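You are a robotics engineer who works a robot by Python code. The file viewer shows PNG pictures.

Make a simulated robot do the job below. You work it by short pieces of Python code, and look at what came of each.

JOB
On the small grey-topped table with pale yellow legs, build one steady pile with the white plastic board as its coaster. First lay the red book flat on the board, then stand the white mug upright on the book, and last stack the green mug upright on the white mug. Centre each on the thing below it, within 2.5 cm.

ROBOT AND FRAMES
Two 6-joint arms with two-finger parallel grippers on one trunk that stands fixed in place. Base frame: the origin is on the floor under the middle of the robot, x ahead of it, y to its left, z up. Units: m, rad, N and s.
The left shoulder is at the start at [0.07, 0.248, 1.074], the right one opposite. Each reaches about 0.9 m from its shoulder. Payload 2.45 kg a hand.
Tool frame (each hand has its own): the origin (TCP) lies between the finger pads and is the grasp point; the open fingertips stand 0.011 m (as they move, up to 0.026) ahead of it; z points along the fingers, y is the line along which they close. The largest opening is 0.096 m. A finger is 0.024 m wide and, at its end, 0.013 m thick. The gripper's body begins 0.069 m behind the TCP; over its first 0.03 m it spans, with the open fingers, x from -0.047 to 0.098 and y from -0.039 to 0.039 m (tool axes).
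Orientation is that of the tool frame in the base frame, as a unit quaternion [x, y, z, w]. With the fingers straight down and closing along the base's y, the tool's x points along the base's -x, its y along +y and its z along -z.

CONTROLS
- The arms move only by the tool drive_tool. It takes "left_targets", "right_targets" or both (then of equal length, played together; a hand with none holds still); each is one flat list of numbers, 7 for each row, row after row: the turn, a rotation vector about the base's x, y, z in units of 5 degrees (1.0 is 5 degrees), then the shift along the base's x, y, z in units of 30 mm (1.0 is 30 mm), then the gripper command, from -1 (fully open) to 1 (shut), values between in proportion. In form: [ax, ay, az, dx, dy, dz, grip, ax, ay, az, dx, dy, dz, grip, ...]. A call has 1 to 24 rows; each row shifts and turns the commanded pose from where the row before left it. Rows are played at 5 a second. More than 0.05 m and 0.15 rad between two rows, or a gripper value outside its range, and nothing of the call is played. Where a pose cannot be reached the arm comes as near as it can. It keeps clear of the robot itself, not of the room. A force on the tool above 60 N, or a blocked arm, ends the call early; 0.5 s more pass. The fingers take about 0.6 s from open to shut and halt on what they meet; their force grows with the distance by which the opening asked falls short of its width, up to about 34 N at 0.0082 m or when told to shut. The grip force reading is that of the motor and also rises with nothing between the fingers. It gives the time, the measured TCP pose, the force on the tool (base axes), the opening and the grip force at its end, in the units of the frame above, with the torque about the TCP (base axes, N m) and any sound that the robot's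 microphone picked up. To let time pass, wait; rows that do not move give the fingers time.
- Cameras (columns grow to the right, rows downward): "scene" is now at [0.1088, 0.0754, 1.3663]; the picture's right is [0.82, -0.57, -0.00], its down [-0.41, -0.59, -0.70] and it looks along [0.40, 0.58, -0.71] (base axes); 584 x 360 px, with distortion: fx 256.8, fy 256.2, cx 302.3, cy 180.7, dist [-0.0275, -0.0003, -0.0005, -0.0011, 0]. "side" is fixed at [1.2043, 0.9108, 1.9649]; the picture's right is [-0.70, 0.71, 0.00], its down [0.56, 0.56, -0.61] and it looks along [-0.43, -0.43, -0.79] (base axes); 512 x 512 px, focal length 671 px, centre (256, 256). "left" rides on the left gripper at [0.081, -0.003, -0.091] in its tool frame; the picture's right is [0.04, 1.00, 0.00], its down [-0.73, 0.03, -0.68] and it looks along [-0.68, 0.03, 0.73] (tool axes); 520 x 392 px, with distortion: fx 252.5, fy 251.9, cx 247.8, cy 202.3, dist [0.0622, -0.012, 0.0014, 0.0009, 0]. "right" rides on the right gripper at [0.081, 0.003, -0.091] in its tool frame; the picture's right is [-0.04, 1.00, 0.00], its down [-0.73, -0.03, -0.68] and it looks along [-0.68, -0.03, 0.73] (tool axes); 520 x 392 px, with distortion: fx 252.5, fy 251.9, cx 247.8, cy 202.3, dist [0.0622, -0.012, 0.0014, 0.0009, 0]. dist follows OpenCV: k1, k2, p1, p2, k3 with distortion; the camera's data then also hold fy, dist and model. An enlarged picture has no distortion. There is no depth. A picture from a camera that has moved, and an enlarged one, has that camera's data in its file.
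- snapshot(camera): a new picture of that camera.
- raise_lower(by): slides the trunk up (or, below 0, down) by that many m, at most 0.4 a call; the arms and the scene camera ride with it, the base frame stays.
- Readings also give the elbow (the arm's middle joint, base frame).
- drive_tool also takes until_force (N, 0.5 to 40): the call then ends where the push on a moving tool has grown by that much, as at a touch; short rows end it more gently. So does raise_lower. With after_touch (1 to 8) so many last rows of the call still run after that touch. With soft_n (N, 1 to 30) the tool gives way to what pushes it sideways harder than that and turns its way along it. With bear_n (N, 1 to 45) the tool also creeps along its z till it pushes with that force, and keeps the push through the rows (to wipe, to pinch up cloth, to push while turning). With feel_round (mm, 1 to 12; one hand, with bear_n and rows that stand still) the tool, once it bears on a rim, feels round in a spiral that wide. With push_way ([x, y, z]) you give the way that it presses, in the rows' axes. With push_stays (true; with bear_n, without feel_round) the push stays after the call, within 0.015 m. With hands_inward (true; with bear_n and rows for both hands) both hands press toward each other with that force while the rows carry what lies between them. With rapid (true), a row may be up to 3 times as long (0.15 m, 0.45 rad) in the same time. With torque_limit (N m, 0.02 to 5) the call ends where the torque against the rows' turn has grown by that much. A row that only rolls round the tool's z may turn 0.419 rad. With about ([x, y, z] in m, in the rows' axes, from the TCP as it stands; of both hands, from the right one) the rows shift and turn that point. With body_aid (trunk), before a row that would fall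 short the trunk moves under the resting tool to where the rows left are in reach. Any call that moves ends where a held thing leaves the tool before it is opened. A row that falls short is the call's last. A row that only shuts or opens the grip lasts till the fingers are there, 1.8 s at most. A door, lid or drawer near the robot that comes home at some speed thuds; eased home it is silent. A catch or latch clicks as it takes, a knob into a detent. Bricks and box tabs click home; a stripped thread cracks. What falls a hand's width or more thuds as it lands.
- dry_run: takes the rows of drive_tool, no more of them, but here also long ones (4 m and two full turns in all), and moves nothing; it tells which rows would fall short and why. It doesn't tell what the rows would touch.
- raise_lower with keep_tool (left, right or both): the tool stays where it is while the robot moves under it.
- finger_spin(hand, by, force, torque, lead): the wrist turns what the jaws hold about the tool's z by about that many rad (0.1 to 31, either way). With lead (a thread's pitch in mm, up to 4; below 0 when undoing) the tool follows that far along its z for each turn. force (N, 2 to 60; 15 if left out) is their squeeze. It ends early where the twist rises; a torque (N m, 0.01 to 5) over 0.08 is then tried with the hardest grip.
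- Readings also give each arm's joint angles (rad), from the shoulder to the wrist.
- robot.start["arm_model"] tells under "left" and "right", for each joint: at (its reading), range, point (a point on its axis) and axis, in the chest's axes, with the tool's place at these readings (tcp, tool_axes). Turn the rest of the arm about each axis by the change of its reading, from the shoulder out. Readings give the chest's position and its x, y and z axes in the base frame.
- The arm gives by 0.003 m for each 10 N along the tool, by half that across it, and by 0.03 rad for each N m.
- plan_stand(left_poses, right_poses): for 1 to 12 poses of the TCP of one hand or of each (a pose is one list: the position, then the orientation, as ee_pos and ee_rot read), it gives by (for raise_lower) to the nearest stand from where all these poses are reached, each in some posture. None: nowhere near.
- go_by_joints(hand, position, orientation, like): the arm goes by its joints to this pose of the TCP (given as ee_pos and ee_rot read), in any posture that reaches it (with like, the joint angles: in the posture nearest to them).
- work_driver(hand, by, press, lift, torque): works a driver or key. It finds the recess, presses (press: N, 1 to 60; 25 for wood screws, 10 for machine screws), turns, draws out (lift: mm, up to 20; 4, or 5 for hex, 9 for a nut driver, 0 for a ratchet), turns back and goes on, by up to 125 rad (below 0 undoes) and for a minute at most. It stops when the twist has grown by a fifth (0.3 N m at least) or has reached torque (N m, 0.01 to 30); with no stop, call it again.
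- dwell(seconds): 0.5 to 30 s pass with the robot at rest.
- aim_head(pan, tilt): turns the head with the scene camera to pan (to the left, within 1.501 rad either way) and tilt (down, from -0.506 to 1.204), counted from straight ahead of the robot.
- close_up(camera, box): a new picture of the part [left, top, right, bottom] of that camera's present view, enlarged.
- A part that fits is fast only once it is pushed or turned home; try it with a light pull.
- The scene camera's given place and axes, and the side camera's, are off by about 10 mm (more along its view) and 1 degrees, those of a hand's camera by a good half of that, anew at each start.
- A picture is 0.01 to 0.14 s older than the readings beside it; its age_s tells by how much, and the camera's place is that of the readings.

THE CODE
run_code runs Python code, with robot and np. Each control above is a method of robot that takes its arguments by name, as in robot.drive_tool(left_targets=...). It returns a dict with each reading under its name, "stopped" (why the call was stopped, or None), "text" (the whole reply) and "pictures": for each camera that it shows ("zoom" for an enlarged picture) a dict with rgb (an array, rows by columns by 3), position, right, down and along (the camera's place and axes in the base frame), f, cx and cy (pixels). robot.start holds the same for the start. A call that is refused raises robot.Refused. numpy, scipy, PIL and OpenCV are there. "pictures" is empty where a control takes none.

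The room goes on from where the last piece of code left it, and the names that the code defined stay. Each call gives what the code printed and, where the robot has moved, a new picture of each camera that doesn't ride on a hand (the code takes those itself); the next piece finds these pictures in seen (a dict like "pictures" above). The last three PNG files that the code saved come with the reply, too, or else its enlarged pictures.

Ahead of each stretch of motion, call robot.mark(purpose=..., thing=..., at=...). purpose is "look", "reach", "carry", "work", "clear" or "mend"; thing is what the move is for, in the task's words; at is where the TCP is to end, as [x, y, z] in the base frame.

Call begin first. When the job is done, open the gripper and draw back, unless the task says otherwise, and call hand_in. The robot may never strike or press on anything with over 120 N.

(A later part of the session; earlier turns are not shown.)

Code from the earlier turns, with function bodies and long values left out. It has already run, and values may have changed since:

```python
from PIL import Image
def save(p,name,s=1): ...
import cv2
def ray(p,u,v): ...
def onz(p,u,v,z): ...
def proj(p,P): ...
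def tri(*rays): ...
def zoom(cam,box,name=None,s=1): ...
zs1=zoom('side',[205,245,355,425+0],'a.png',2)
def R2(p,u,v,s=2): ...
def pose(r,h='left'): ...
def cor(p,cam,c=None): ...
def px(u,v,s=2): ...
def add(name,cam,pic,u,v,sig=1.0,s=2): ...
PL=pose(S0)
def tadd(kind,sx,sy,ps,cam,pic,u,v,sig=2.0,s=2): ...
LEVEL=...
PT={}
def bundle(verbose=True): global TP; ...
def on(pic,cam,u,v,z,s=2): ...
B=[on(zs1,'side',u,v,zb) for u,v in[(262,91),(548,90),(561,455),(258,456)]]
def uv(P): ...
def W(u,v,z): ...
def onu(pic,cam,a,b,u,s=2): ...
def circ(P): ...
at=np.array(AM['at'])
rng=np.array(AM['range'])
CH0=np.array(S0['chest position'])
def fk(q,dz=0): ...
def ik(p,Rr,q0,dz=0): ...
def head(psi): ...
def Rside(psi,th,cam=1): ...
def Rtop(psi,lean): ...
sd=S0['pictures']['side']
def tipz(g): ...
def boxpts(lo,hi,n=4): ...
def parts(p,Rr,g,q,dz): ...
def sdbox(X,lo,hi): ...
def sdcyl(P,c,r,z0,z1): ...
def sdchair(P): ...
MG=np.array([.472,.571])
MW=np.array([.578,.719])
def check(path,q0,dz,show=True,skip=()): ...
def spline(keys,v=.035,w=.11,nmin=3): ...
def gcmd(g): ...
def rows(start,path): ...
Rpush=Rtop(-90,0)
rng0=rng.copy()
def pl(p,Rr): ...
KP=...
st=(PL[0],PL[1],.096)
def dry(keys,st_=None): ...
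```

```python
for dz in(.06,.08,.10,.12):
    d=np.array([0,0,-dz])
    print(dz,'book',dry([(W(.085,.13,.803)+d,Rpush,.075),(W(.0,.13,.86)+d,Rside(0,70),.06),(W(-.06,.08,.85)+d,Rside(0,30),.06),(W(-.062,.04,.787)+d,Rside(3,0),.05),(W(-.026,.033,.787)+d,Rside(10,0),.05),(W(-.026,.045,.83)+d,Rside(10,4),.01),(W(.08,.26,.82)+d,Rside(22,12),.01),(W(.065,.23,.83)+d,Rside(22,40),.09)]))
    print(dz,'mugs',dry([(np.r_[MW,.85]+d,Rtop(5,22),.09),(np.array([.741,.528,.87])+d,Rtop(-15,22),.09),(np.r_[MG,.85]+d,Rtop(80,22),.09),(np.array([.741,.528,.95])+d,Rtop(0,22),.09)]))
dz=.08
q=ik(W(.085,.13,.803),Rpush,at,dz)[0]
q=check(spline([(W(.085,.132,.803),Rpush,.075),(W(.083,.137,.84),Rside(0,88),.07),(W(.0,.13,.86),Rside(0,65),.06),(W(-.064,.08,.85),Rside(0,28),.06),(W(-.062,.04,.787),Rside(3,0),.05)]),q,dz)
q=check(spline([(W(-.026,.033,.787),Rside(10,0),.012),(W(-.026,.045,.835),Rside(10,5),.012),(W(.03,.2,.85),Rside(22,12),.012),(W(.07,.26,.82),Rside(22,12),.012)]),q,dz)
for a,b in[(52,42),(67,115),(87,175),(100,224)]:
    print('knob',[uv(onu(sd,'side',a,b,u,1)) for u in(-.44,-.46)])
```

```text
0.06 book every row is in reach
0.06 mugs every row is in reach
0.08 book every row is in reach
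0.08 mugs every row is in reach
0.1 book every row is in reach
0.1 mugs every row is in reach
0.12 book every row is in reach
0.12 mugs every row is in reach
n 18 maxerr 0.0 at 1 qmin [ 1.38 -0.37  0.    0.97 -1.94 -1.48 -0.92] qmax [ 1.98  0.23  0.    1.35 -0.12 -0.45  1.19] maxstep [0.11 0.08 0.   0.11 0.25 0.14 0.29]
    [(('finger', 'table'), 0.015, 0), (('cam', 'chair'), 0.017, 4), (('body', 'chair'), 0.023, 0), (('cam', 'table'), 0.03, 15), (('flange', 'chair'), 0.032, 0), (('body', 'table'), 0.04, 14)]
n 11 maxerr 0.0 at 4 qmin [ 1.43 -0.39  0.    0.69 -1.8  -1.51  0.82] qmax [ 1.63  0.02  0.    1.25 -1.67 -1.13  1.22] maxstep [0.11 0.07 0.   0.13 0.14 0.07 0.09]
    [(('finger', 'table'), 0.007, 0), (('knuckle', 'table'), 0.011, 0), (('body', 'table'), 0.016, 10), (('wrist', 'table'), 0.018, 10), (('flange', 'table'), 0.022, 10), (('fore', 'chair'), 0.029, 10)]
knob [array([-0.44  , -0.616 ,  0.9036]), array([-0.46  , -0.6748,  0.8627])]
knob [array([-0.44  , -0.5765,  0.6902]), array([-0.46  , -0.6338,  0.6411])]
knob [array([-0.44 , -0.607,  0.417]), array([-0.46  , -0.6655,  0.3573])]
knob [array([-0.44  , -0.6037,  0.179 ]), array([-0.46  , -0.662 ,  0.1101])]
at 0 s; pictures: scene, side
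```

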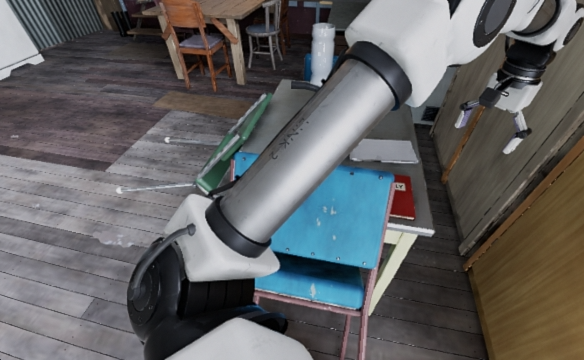

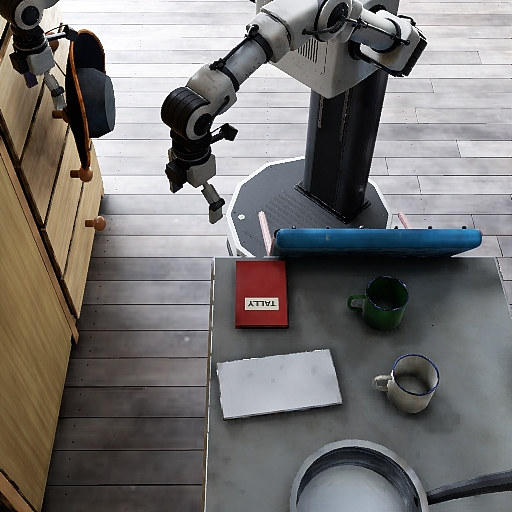

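```python
def brief(r):
    p,Rr=pose(r)
    print('t',r['time'],'stopped',r['stopped'],'tcp',p,'uv',uv(p),'F',r['left_force'],'T',r['left_ft_torque'],'gap',r['left_finger_gap'],r['left_finger_force'],'q',r['left_joint angles'],'chest',r.get('chest position'))
    for ln in r['text'].split('\n'):
        if any(w in ln.lower() for w in('sound','short','heard','slip','thud')): print('  !',ln)
def upd(r):
    global LAST,DZ
    LAST=r
    if r.get('chest position') is not None: DZ=r['chest position'][2]-CH0[2]
    brief(r);return r
def cur(): 
    p,Rr=pose(LAST);return (p,Rr,GAP)
def go(path,**kw):
    global GAP
    r=robot.drive_tool(left_targets=rows(cur(),path),**kw);GAP=path[-1][2];upd(r)
    p,Rr=pose(r);print('   err',uv(p)-uv(path[-1][0]),np.degrees((Rr*path[-1][1].inv()).as_rotvec()).round(2));return r
def mark(a,b,p): robot.mark(purpose=a,thing=b,at=[float(x) for x in p])
GAP=.096
mark('reach','red book',W(.18,.132,.803))
upd(robot.raise_lower(by=.08,keep_tool='both'))
path=spline([cur(),(W(.09,.135,.99),Rtop(-75,0),.085),(W(.172,.142,.925),Rpush,.075),(W(.18,.137,.86),Rpush,.075)])
check(path,LAST['left_joint angles'],DZ)
print(LAST['text'])
```

```text
t 1.7 stopped None tcp [0.679  0.2473 1.044 ] uv [-0.0212  0.0698  1.044 ] F [0.7, -0.6, -0.2] T [0.04, -0.02, 0.01] gap 0.0959 0.0 q [2.25, 0.0, 0.0, 1.143, 0.002, -1.101, -0.002] chest [0.0063, -0.0011, 1.1534]
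n 12 maxerr 0.0 at 5 qmin [ 2.1   0.01  0.    1.11 -0.39 -1.11 -0.87] qmax [ 2.25  0.44  0.    1.46 -0.01 -0.64 -0.04] maxstep [0.05 0.07 0.   0.08 0.08 0.07 0.14]
    [(('knuckle', 'chair'), 0.007, 9), (('finger', 'chair'), 0.015, 9), (('body', 'chair'), 0.027, 11), (('cam', 'chair'), 0.046, 11), (('flange', 'chair'), 0.052, 11), (('finger', 'table'), 0.062, 11)]
time: 1.7
left_ee_pos: [0.679, 0.2473, 1.044]
left_ee_rot: [0.001, 1.0, -0.001, 0.0]
left_force: [0.7, -0.6, -0.2]
left_ft_torque: [0.04, -0.02, 0.01]
left_finger_gap: 0.0959
left_finger_force: 0.0
left_joint angles: [2.25, 0.0, 0.0, 1.143, 0.002, -1.101, -0.002]
left_elbow: [0.3818, 0.2468, 1.3665]
right_ee_pos: [0.6793, -0.2501, 1.0105]
right_ee_rot: [0.0, 1.0, 0.0, -0.001]
right_force: [-0.8, 0.2, 0.3]
right_ft_torque: [-0.01, -0.03, 0.01]
right_finger_gap: 0.0959
right_finger_force: 0.0
right_joint angles: [2.208, 0.0, 0.0, 1.176, 0.0, -1.03, 0.0]
right_elbow: [0.3914, -0.2478, 1.351]
trunk travel left (down, up): [-0.638, 0.202]
chest position: [0.0063, -0.0011, 1.1534]
chest axes: [[1.0, 0.0, -0.0048], [0.0, 1.0, 0.0], [0.0048, 0.0, 1.0]]
head pan, tilt: [0.965, 0.792]
at 2 s; pictures: scene, side
```

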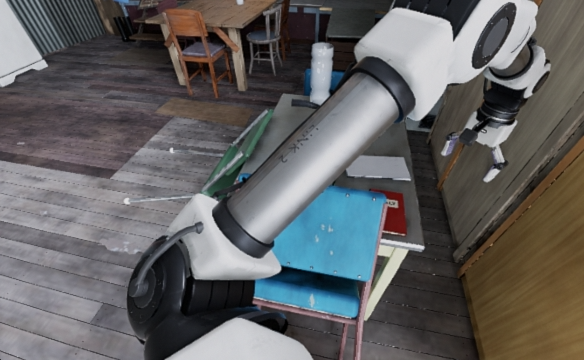

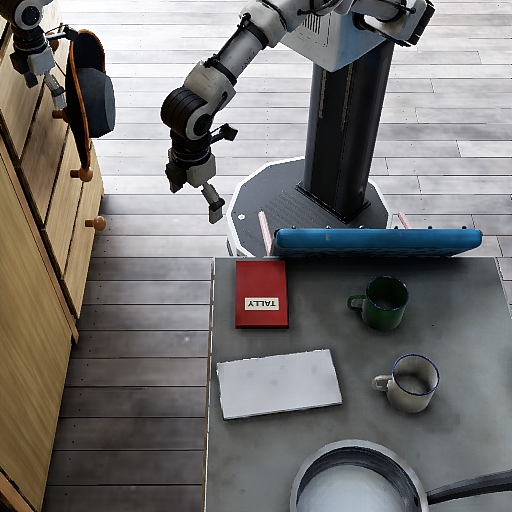

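```python
path=spline([cur(),(W(.09,.15,1.0),Rtop(-75,0),.085),(W(.168,.168,.94),Rpush,.075),(W(.18,.166,.895),Rpush,.075)])
check(path,LAST['left_joint angles'],DZ)
go(path)
l2=robot.snapshot(camera='left')['pictures']['left'];PL2=pose(LAST)
def over(pic,cam,Ps,name,s=2,lines=()):
    im=cv2.resize(np.asarray(pic['rgb']).astype(np.uint8),None,fx=s,fy=s,interpolation=cv2.INTER_CUBIC).copy()
    c=cor(pic,cam)
    for P in Ps:
        a=(proj(c,P)[0]+.5)*s-.5
        if np.abs(a).max()<5000: cv2.circle(im,(int(round(a[0])),int(round(a[1]))),2,(0,255,0),-1)
    for L in lines:
        a=((proj(c,np.array(L))+.5)*s-.5)*8
        cv2.polylines(im,[a.round().astype(np.int32)],True,(255,255,0),1,cv2.LINE_AA,3)
    Image.fromarray(im).save(name)
over(l2,'left',list(PT.values())+B,'a.png')
save(l2,'b.png',2)
```

```text
n 11 maxerr 0.0 at 5 qmin [ 2.13  0.02  0.    1.11 -0.34 -1.12 -0.93] qmax [ 2.23  0.46  0.    1.35 -0.01 -0.77 -0.04] maxstep [0.04 0.07 0.   0.06 0.06 0.06 0.14]
    [(('knuckle', 'chair'), 0.032, 10), (('finger', 'chair'), 0.041, 10), (('body', 'chair'), 0.071, 10), (('cam', 'chair'), 0.089, 10), (('finger', 'table'), 0.097, 10), (('flange', 'chair'), 0.097, 10)]
t 4.9 stopped None tcp [0.6053 0.4569 0.8959] uv [0.1792 0.1657 0.8959] F [-0.1, 0.0, -0.7] T [-0.02, 0.01, -0.01] gap 0.0761 0.0 q [2.15, 0.464, 0.0, 1.375, -0.363, -0.756, -0.915] chest [0.005, 0.0007, 1.1529]
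   err [-0.0008 -0.0003  0.0009] [0.04 0.11 0.13]
at 5 s; pictures: scene, side, a.png, b.png
```

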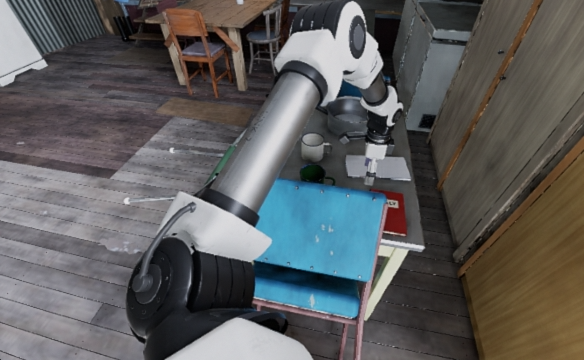

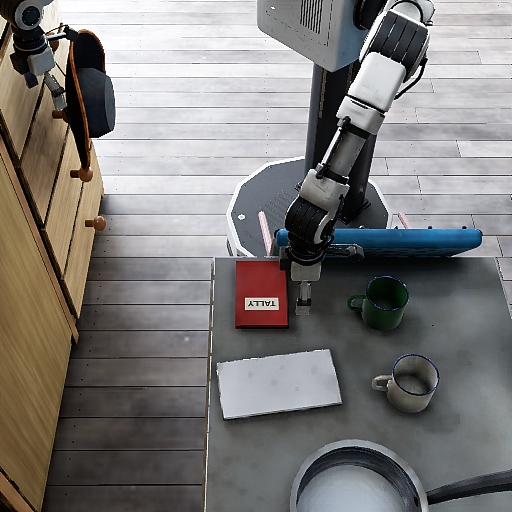

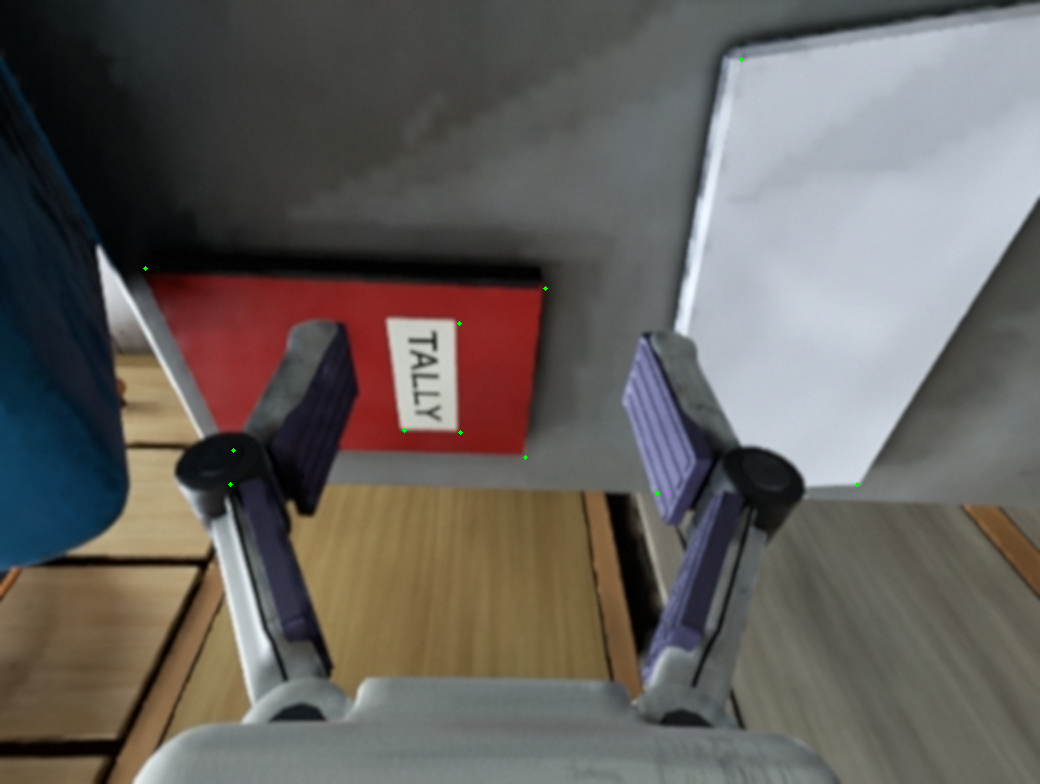

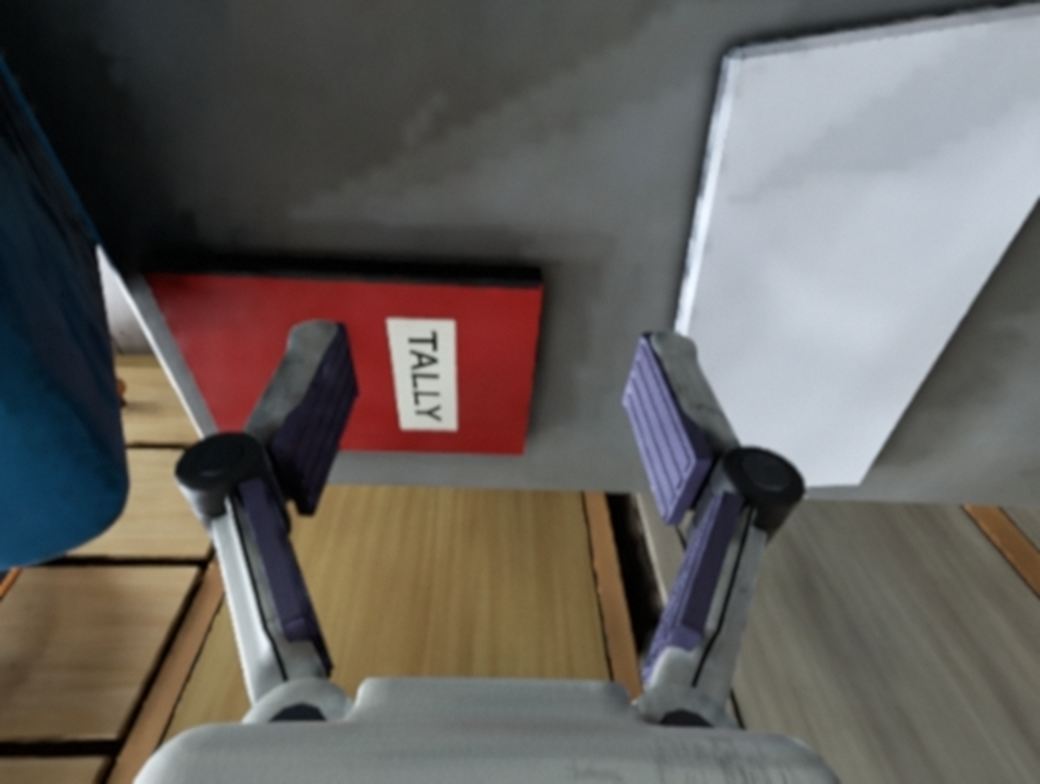

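```python
zl2=zoom('left',[140,115,330,260],'a.png',2)
zc3=zoom('scene',[285,120,430,250],'b.png',2)
zs2=zoom('side',[225,250,325,340],'c.png',2)
```

```text
at 5 s; pictures: a.png, b.png, c.png
```

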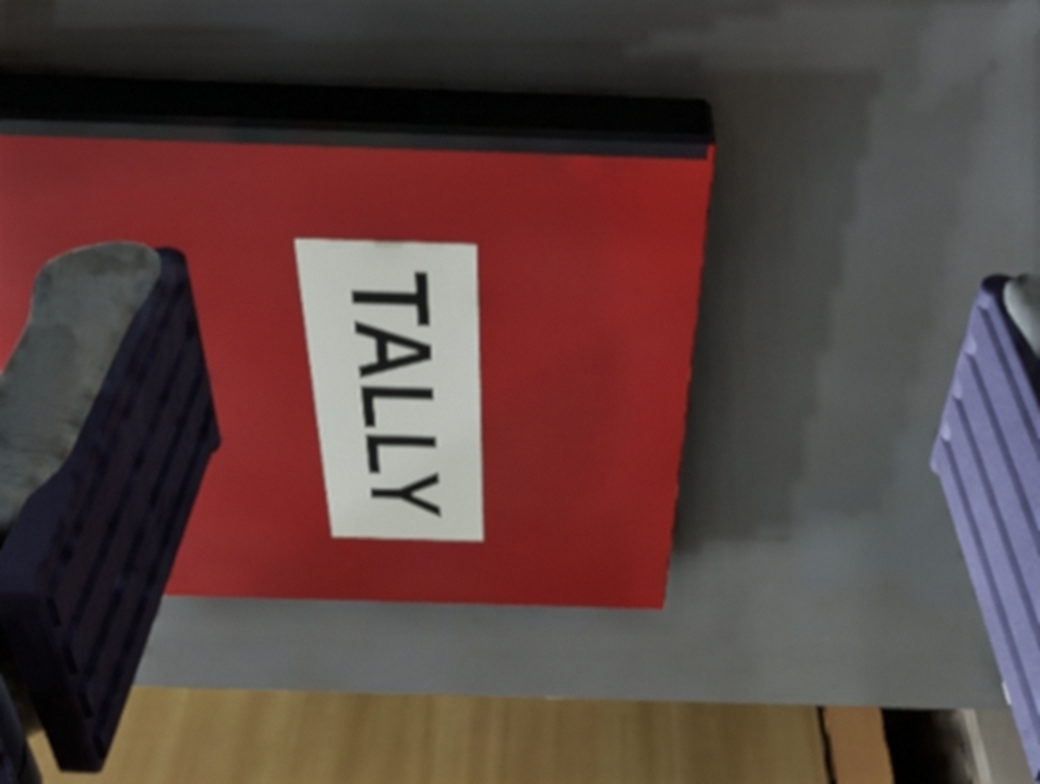

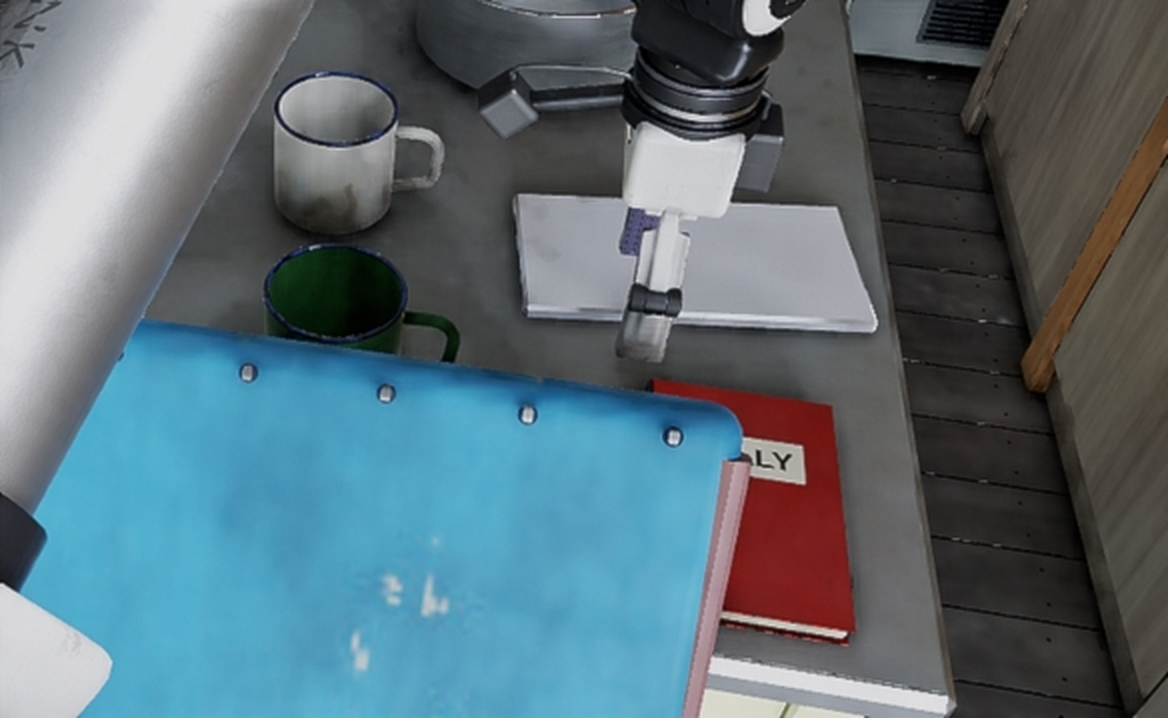

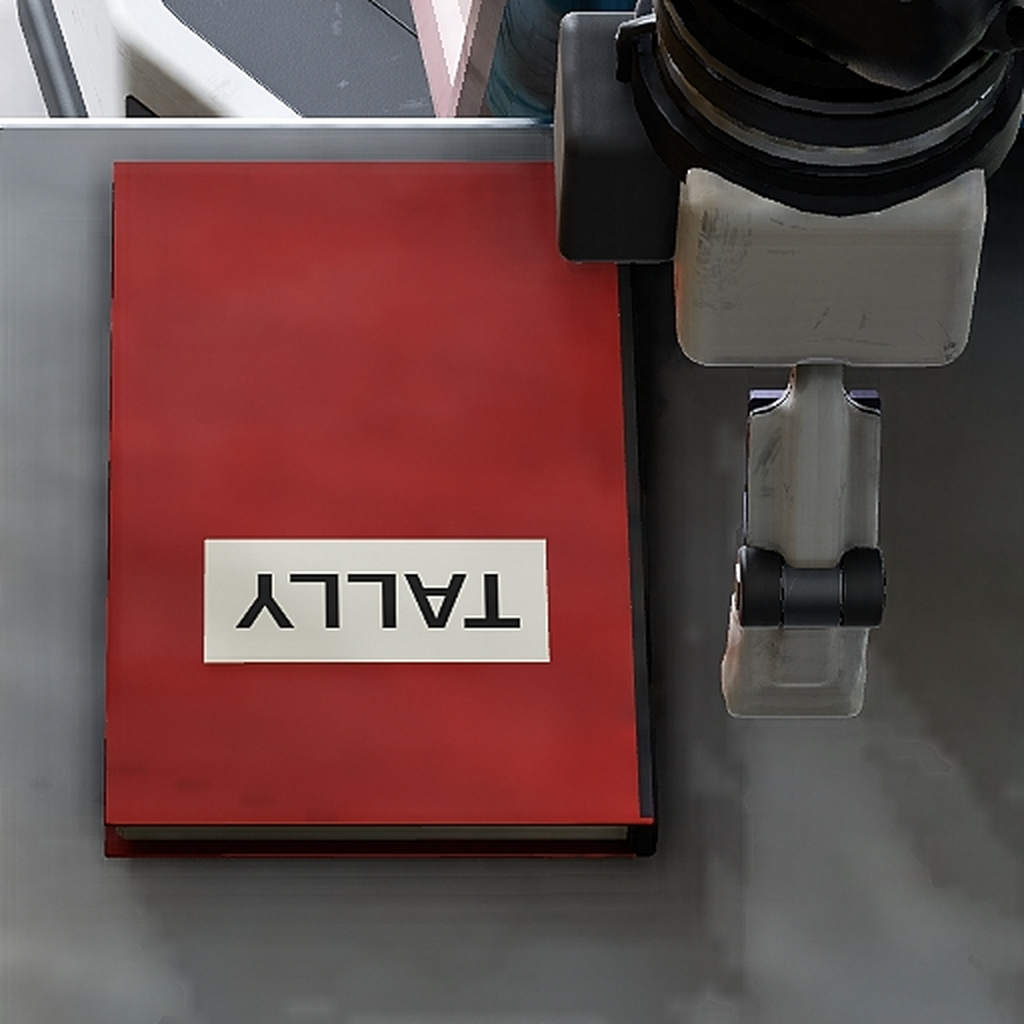

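```python
for n,a,b in[('label_near_in',294,238),('label_far_in',477,244),('label_far_out',484,542),('label_near_out',331,536),('book_far_out',664,608),('book_far_spine',715,145)]: add(n,'left',zl2,a,b,.8)
for n,a,b in[('label_near_in',546,540),('label_far_in',550,662),('label_far_out',204,663),('label_near_out',205,540),('book_far_out',106,824),('book_far_spine',654,823),('book_near_out',114,162)]: add(n,'side',zs2,a,b,1.)
for n,a,b in[('label_far_out',803,446),('label_near_out',806,485),('book_far_out',832,406),('book_near_out',855,629),('bolt1',674,437),('bolt2',528,414),('book_far_spine',652,379)]: add(n,'scene',zc3,a,b,1.)
LEVEL[0].append('label_near_in')
bundle()
zb=PT['book_far_out'][2]
for n in('book_far_out','book_far_spine','book_near_out'): print(n,uv(PT[n]))
for z in(.778,.78,.782,.784): print(z,uv(on(zs2,'side',106,857,z)),uv(on(zl2,'left',709,100,z)),uv(on(zl2,'left',300,692,z)),uv(on(zl2,'left',800,706,z)))
def totool(P,ps): return ps[1].inv().apply(P-ps[0])
def ontool(pic,a,b,ps,ax,val,s=2):
    o,d=ray(cor(pic,'left'),*px(a,b,s));o=totool(o,ps);d=ps[1].inv().apply(d);return o+d*(val-o[ax])/d[ax]
print(ontool(zl2,182,253,PL2,0,.012),ontool(zl2,220,445,PL2,0,-.012),ontool(zl2,984,280,PL2,0,.012),ontool(zl2,930,467,PL2,0,-.012),tipz(.076))
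```

```text
rms 0.5240387579658572 max 1.8435846994090537 159
side [-0.0008  0.0012  0.0022  0.0019  0.0086 -0.0087]
scene [-0.0038  0.0019  0.0201  0.0061 -0.0123 -0.0163]
left [-0.001  -0.0015 -0.0037  0.0093  0.0018  0.0005]
{'tip': array([0.0119, 0.0478, 0.0109]), 'heel': array([ 0.0115,  0.0489, -0.0313]), 'kn': array([ 0.0126,  0.0605, -0.0352])}
board_far_out [0.8649 0.508  0.7878] [0.0012 0.0012 0.0018]
board_near_in [0.6136 0.552  0.7878] [0.0016 0.0014 0.0018]
board_near_out [0.7951 0.4155 0.7877] [0.0012 0.0012 0.0018]
bolt1 [0.5139 0.3518 0.917 ] [0.0009 0.0007 0.0014]
bolt2 [0.4648 0.4014 0.9171] [0.001  0.0008 0.0015]
book_far_out [0.7093 0.3804 0.7931] [0.0004 0.0005 0.0013]
book_far_spine [0.6322 0.4573 0.7937] [0.0004 0.0004 0.0012]
book_near_out [0.5935 0.2637 0.7939] [0.0006 0.0006 0.0013]
label_far_in [0.6196 0.4169 0.794 ] [0.0004 0.0004 0.0012]
label_far_out [0.6693 0.3675 0.7938] [0.0004 0.0005 0.0013]
label_near_in [0.5982 0.3954 0.7938] [0.0005 0.0006 0.0013]
label_near_out [0.6478 0.3461 0.7937] [0.0005 0.0005 0.0012]
table_corner [0.6129 0.2138 0.7791] [0.0015 0.0014 0.0023]
book_far_out [0.0516 0.1853 0.7931]
book_far_spine [0.1605 0.185  0.7937]
book_near_out [0.0508 0.0208 0.7939]
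0.778 [0.0514 0.184  0.778 ] [0.1602 0.1851 0.778 ] [0.0011 0.1017 0.778 ] [0.0012 0.2235 0.778 ]
0.78 [0.0514 0.1853 0.78  ] [0.1612 0.1848 0.78  ] [0.0037 0.1023 0.78  ] [0.0037 0.2229 0.78  ]
0.782 [0.0514 0.1865 0.782 ] [0.1623 0.1846 0.782 ] [0.0062 0.1029 0.782 ] [0.0062 0.2223 0.782 ]
0.784 [0.0515 0.1877 0.784 ] [0.1633 0.1844 0.784 ] [0.0087 0.1034 0.784 ] [0.0088 0.2217 0.784 ]
[ 0.012  -0.041   0.0207] [-0.012  -0.0406  0.0199] [0.012  0.0373 0.0208] [-0.012   0.0368  0.0199] 0.018083267675135208
at 5 s; pictures: none, as the robot has not moved
```

```python
def tipz(g):
    d=g/2-.0168;L=.04;return .026-(L-np.sqrt(L*L-d*d))
path=spline([cur(),(W(.18,.155,.86),Rpush,.075),(W(.18,.135,.825),Rpush,.075),(W(.179,.132,.8045),Rpush,.075)],v=.02)
check(path,LAST['left_joint angles'],DZ)
go(path)
l3=robot.snapshot(camera='left')['pictures']['left'];over(l3,'left',list(PT.values()),'a.png')
```

```text
n 7 maxerr 0.0 at 3 qmin [ 1.98  0.42  0.    1.35 -0.34 -0.76 -0.93] qmax [ 2.12  0.45  0.    1.43 -0.32 -0.55 -0.89] maxstep [0.03 0.01 0.   0.04 0.02 0.05 0.02]
    [(('finger', 'table'), 0.004, 6), (('flange', 'chair'), 0.015, 6), (('body', 'chair'), 0.018, 5), (('knuckle', 'chair'), 0.029, 1), (('cam', 'green'), 0.034, 6), (('cam', 'chair'), 0.038, 6)]
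t 6.6 stopped None tcp [0.5819 0.4345 0.8056] uv [0.1799 0.1333 0.8056] F [-0.3, -1.0, -0.4] T [-0.01, 0.0, 0.0] gap 0.0761 0.0 q [1.997, 0.429, 0.0, 1.445, -0.339, -0.541, -0.888] chest [0.0051, 0.0007, 1.1529]
   err [0.0009 0.0013 0.0011] [-0.12  0.3  -0.12]
at 7 s; pictures: scene, side, a.png
```

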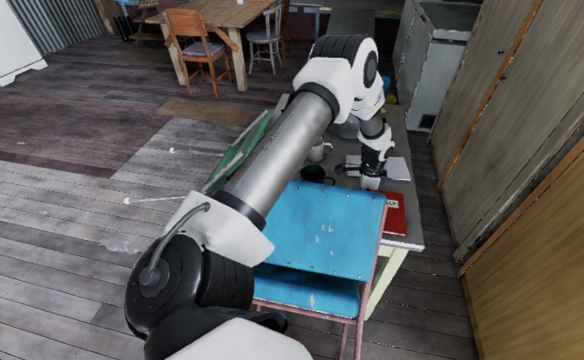

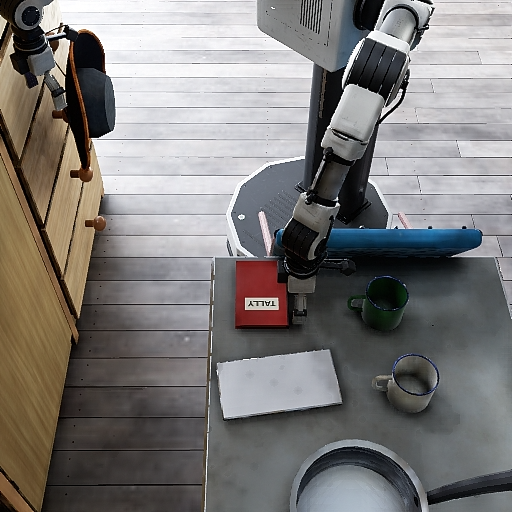

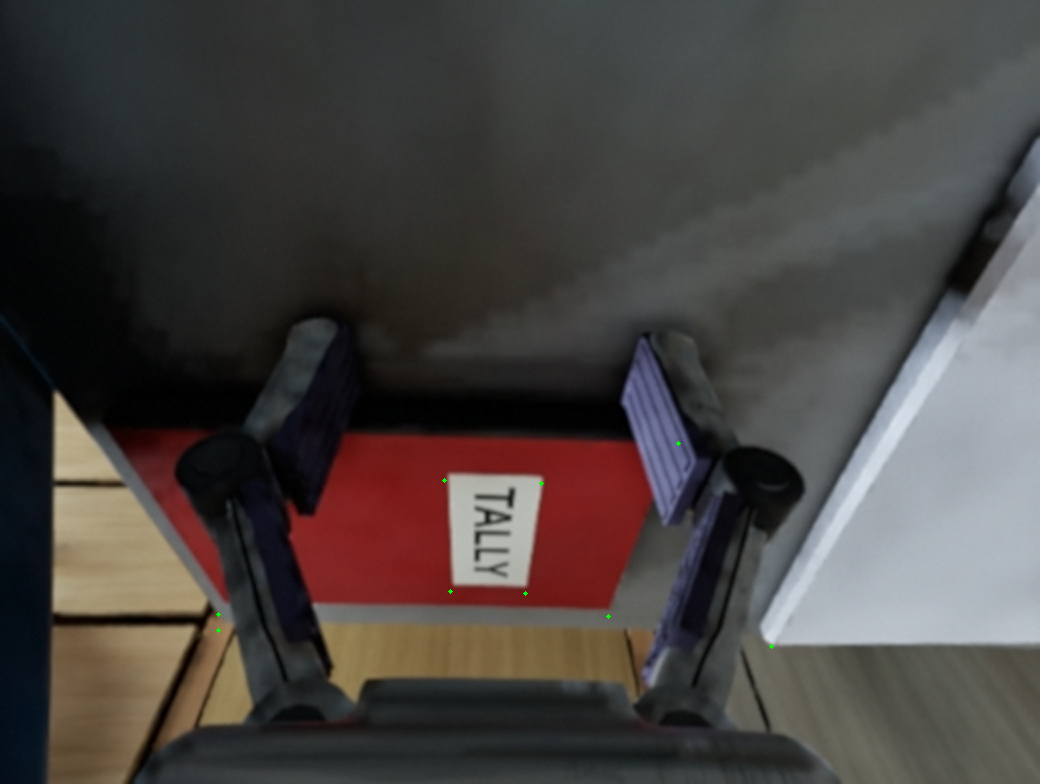

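```python
zl3=zoom('left',[185,190,345,320],'a.png',2)
print(l3['position'],zl3['position'])
def label_corners(pic):
    im=np.asarray(pic['rgb']).astype(np.uint8);g=im[...,1].astype(np.float32)
    return g
g=label_corners(zl3)
for n in('label_near_in','label_far_in','label_far_out','label_near_out'):
    a=proj(cor(zl3,'left'),PT[n]).astype(np.float32)
    b=cv2.cornerSubPix(g,(a+[2,-10]).astype(np.float32).reshape(1,1,2),(10,10),(-1,-1),(3,50,.01));print(n,a*2+.5,b*2+.5)
```

```text
[0.5216 0.4899 0.8936] [0.5216 0.4899 0.8936]
label_near_in [[260.6959 303.6861]] [[[274.4667 287.3806]]]
label_far_in [[553.9709 312.1877]] [[[559.3046 294.7085]]]
label_far_out [[504.2472 643.8812]] [[[508.3378 623.6266]]]
label_near_out [[277.929  638.0322]] [[[287.9911 618.5923]]]
at 7 s; pictures: a.png
```

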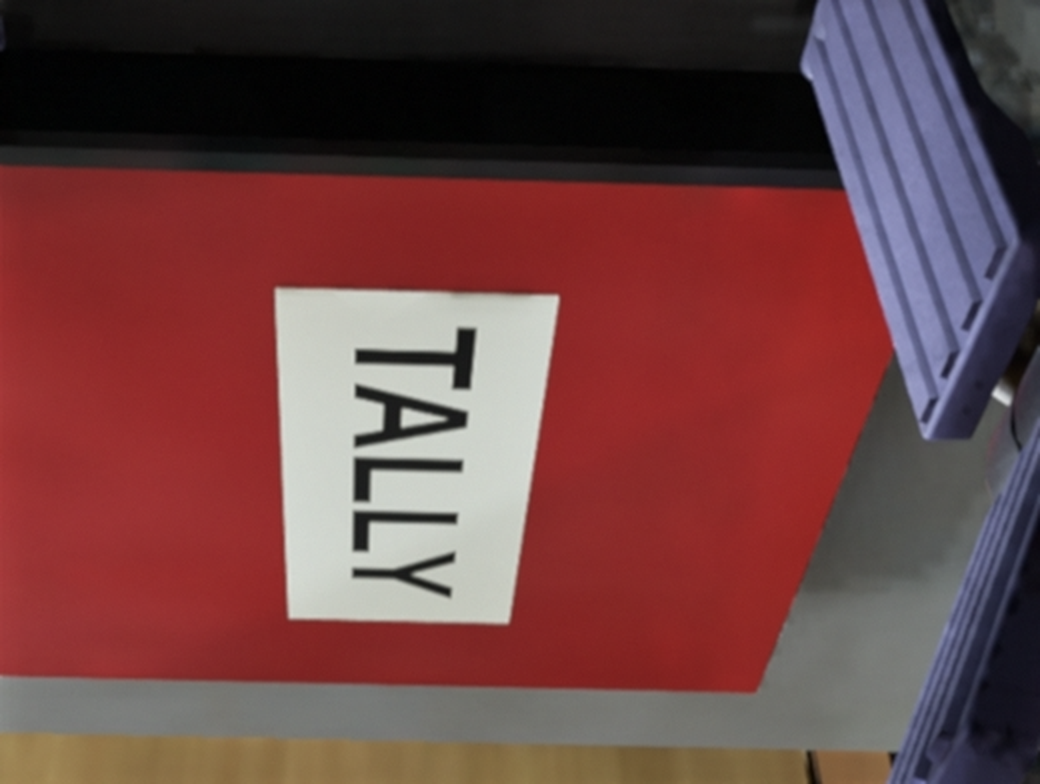

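```python
for n,a,b in[('label_near_in',274.5,287.4),('label_far_in',559.3,294.7),('label_far_out',509.5,624.5),('label_near_out',288,618.6),('book_far_out',756,692)]: add(n,'left',zl3,a,b,.8)
bundle()
for n in('book_far_out','book_far_spine','book_near_out'): print(n,uv(PT[n]))
for z in(.774,.776,.778,.78): print(z,uv(on(zs2,'side',106,857,z)),uv(on(zl2,'left',709,100,z)),uv(on(zl2,'left',300,692,z)),uv(on(zl3,'left',300,738,z)),uv(on(zs1,'side',129,300,z)))
```

```text
rms 1.0877611649215235 max 5.989770829804861 58
side [-0.0039 -0.     -0.0027  0.0008  0.0114 -0.0092]
scene [-0.0056  0.0003  0.0168  0.0039 -0.0131 -0.0141]
left [-0.0003 -0.001  -0.0055  0.013  -0.0033  0.0047]
{'tip': array([0.012 , 0.0484, 0.011 ]), 'heel': array([ 0.0117,  0.0495, -0.0319]), 'kn': array([ 0.0132,  0.0609, -0.0362])}
board_far_out [0.8655 0.5085 0.7862] [0.0012 0.0012 0.0017]
board_near_in [0.6128 0.5533 0.7862] [0.0016 0.0014 0.0017]
board_near_out [0.7952 0.4158 0.7861] [0.0012 0.0012 0.0017]
bolt1 [0.5129 0.3525 0.9167] [0.0009 0.0007 0.0014]
bolt2 [0.4636 0.4023 0.9168] [0.001  0.0008 0.0015]
book_far_out [0.7087 0.3807 0.7915] [0.0004 0.0004 0.0012]
book_far_spine [0.6316 0.4581 0.7931] [0.0004 0.0004 0.0012]
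book_near_out [0.5926 0.264  0.7927] [0.0006 0.0005 0.0012]
label_far_in [0.6189 0.4179 0.7931] [0.0004 0.0004 0.0012]
label_far_out [0.6685 0.368  0.7923] [0.0004 0.0004 0.0012]
label_near_in [0.5979 0.3966 0.7927] [0.0004 0.0005 0.0012]
label_near_out [0.6471 0.3468 0.7922] [0.0005 0.0004 0.0012]
table_corner [0.612  0.2139 0.7777] [0.0015 0.0014 0.0023]
book_far_out [0.0522 0.185  0.7915]
book_far_spine [0.1614 0.1852 0.7931]
book_near_out [0.0517 0.0204 0.7927]
0.774 [0.052  0.1826 0.774 ] [0.1591 0.1854 0.774 ] [-0.0028  0.099   0.774 ] [-0.0024  0.1172  0.774 ] [0.0024 0.1054 0.774 ]
0.776 [0.0521 0.1838 0.776 ] [0.1601 0.1852 0.776 ] [-0.0003  0.0996  0.776 ] [0.002  0.1174 0.776 ] [0.0025 0.1068 0.776 ]
0.778 [0.0521 0.185  0.778 ] [0.1611 0.185  0.778 ] [0.0022 0.1002 0.778 ] [0.0064 0.1175 0.778 ] [0.0027 0.1081 0.778 ]
0.78 [0.0521 0.1863 0.78  ] [0.1621 0.1847 0.78  ] [0.0047 0.1008 0.78  ] [0.0107 0.1177 0.78  ] [0.0028 0.1095 0.78  ]
at 7 s; pictures: none, as the robot has not moved
```

```python
ZT=.7785
mark('work','red book',W(.088,.134,.803))
path=spline([cur(),(W(.172,.133,.803),Rpush,.075),(W(.088,.134,.803),Rpush,.075)],v=.011)
go(path)
l4=robot.snapshot(camera='left')['pictures']['left'];save(l4,'a.png',2)
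zs3=zoom('side',[175,240,285,350],'b.png',2)
zc4=zoom('scene',[360,165,470,265],'c.png',2)
```

```text
t 9.8 stopped None tcp [0.6478 0.3697 0.8022] uv [0.0875 0.1342 0.8022] F [-0.4, -0.2, -0.8] T [0.0, 0.03, 0.01] gap 0.0761 0.1 q [1.89, 0.239, 0.0, 1.223, -0.117, -0.648, -0.92] chest [0.0056, 0.001, 1.1528]
   err [-0.0005  0.0002 -0.0008] [-0.07 -0.47  0.13]
at 10 s; pictures: scene, side, a.png, b.png, c.png
```

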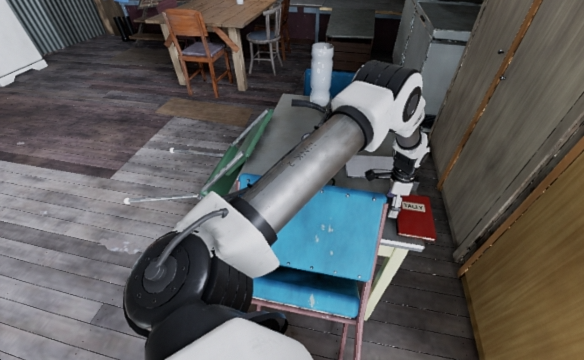

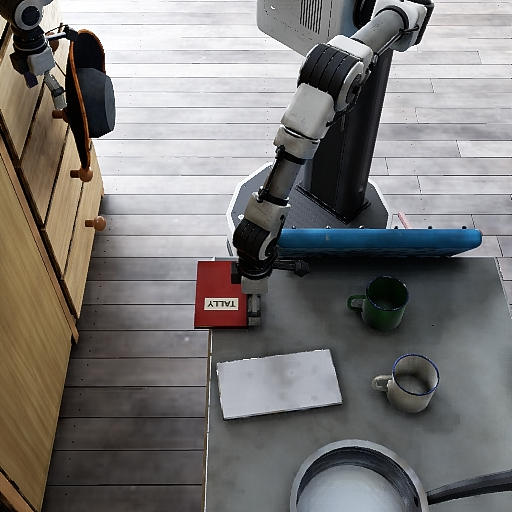

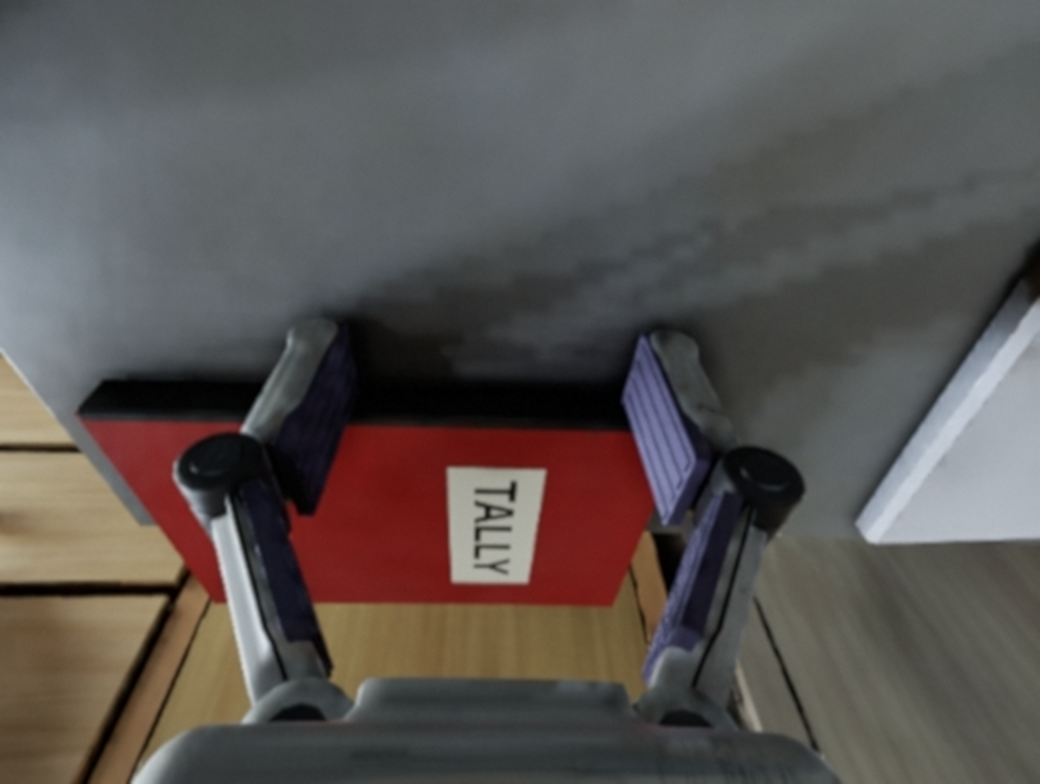

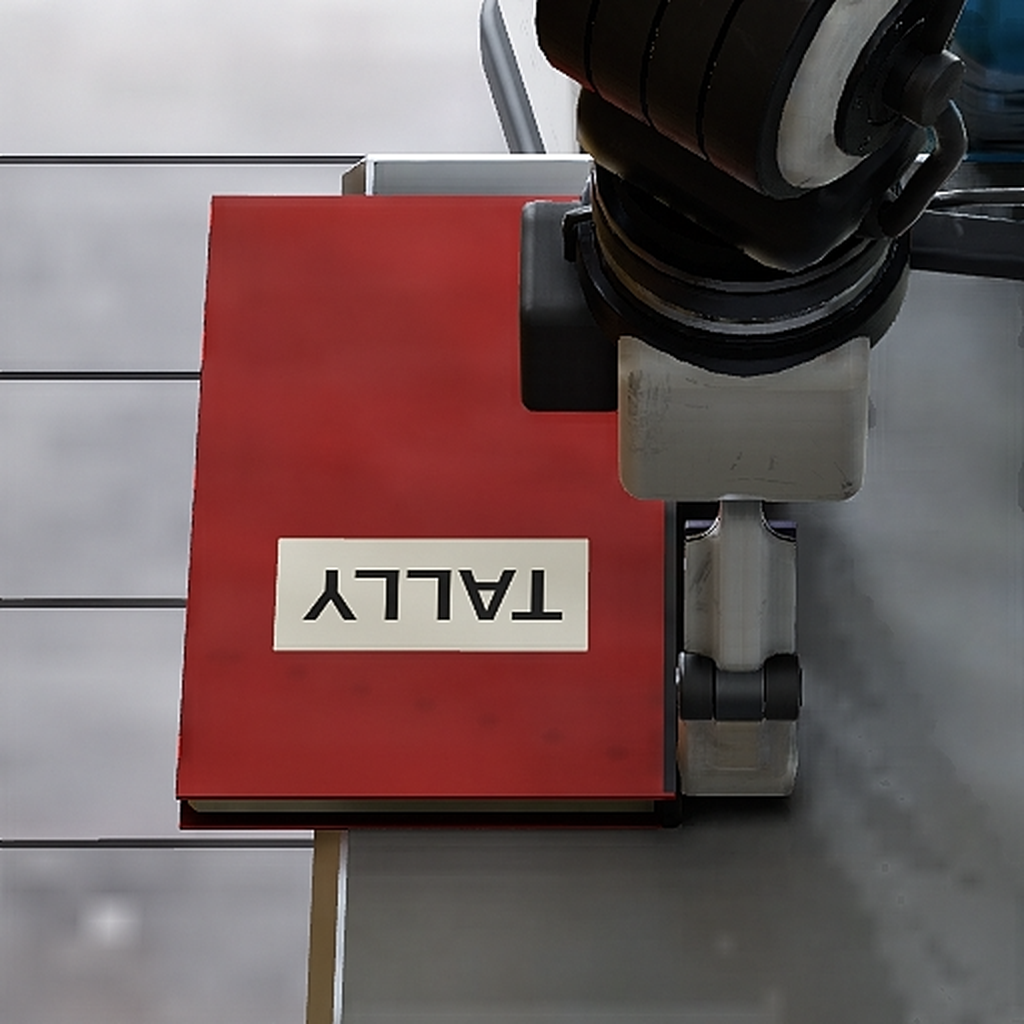

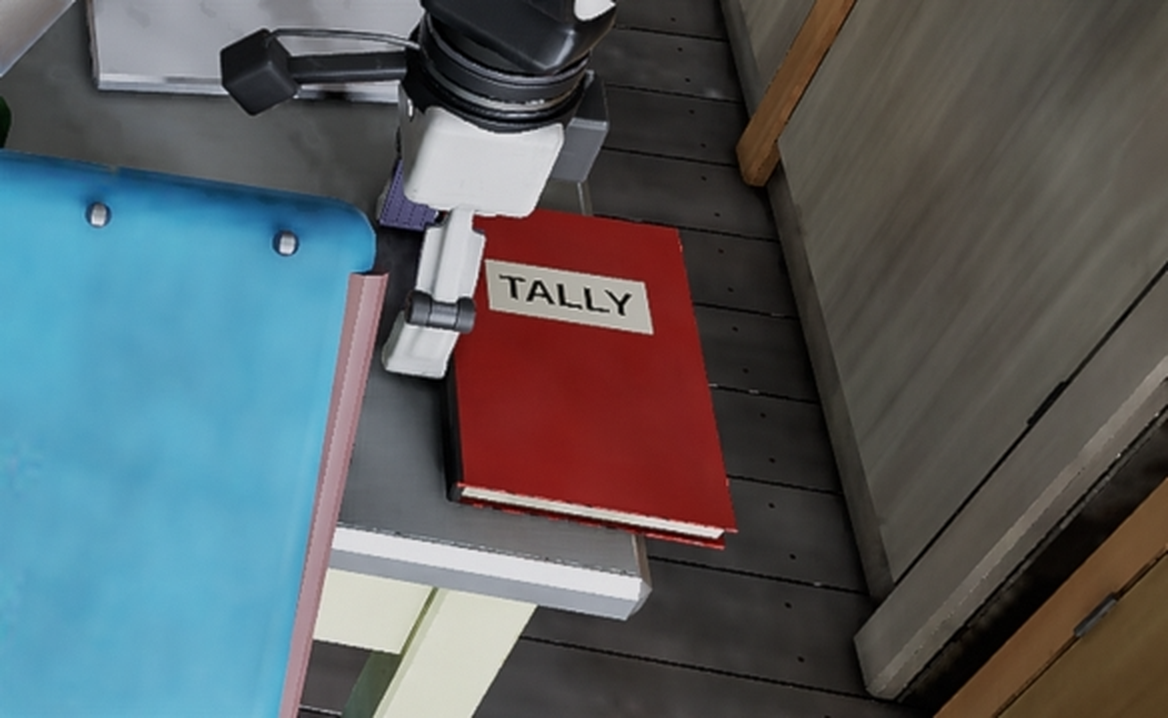

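```python
zb=.7925
print([uv(on(zs3,'side',a,b,zb)) for a,b in[(212,196),(177,797),(677,797)]],[uv(on(zs3,'side',a,b,z)) for a,b,z in[(346,850,ZT),(313,850,ZT-.008)]])
print([uv(on(zc4,'scene',a,b,zb)) for a,b in[(737,531),(679,229),(457,482)]])
c=cur()
path=spline([c,(W(.094,.135,.809),Rpush,.075),(W(.085,.145,.85),Rside(0,87),.07),(W(-.005,.135,.865),Rside(0,66),.06),(W(-.066,.085,.85),Rside(0,30),.05),(W(-.066,.042,.792),Rside(2,3),.045),(W(-.06,.038,.7855),Rside(3,0),.045)])
q=check(path,LAST['left_joint angles'],DZ)
check([(W(-.0235,.033,.7855),Rside(8,0),.045),(W(-.0235,.033,.7855),Rside(8,0),.013)],q,DZ)
t=robot.dry_run(left_targets=rows(c,path))['text'];print(t)
if 'every row' in t:
    mark('reach','red book',W(-.0235,.033,.7855))
    go(path)
    l5=robot.snapshot(camera='left')['pictures']['left']
    BK=lambda z:[W(-.034,.021,z),W(.076,.021,z),W(.076,.185,z),W(-.034,.185,z)]
    over(l5,'left',BK(zb)+BK(ZT),'a.png')
    zs4=zoom('side',[155,190,285,330],'b.png',2)
```

```text
[array([-0.0324,  0.0212,  0.7925]), array([-0.0322,  0.1868,  0.7925]), array([0.0776, 0.1864, 0.7925])] [array([0.0045, 0.1918, 0.7785]), array([-0.0033,  0.1869,  0.7705])]
[array([-0.032 ,  0.019 ,  0.7925]), array([-0.032 ,  0.1836,  0.7925]), array([0.0776, 0.0206, 0.7925])]
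n 18 maxerr 0.0 at 1 qmin [ 1.39 -0.37  0.    0.99 -1.94 -1.48 -0.93] qmax [ 1.98  0.25  0.    1.32 -0.11 -0.47  1.19] maxstep [0.11 0.08 0.   0.11 0.25 0.14 0.29]
    [(('finger', 'table'), 0.007, 0), (('body', 'chair'), 0.021, 0), (('flange', 'chair'), 0.026, 0), (('cam', 'chair'), 0.029, 4), (('cam', 'table'), 0.031, 15), (('body', 'table'), 0.04, 14)]
n 2 maxerr 0.0 at 0 qmin [ 1.42 -0.36  0.    1.09 -1.86 -1.53  1.23] qmax [ 1.42 -0.36  0.    1.09 -1.86 -1.53  1.23] maxstep [0.03 0.   0.   0.11 0.08 0.05 0.07]
    [(('finger', 'table'), 0.005, 0), (('knuckle', 'table'), 0.008, 1), (('body', 'table'), 0.037, 0), (('cam', 'table'), 0.047, 0), (('flange', 'table'), 0.056, 0), (('cam', 'chair'), 0.057, 0)]
every row is in reach
t 14.3 stopped None tcp [0.6829 0.196  0.7859] uv [-0.0603  0.0363  0.7859] F [0.6, 0.6, 0.0] T [-0.02, 0.01, -0.02] gap 0.0464 0.1 q [1.401, -0.37, 0.0, 1.023, -1.937, -1.491, 1.189] chest [0.0052, -0.001, 1.1525]
   err [-0.0003 -0.0017  0.0004] [ 0.05 -0.1   0.06]
at 14 s; pictures: scene, side, a.png, b.png
```

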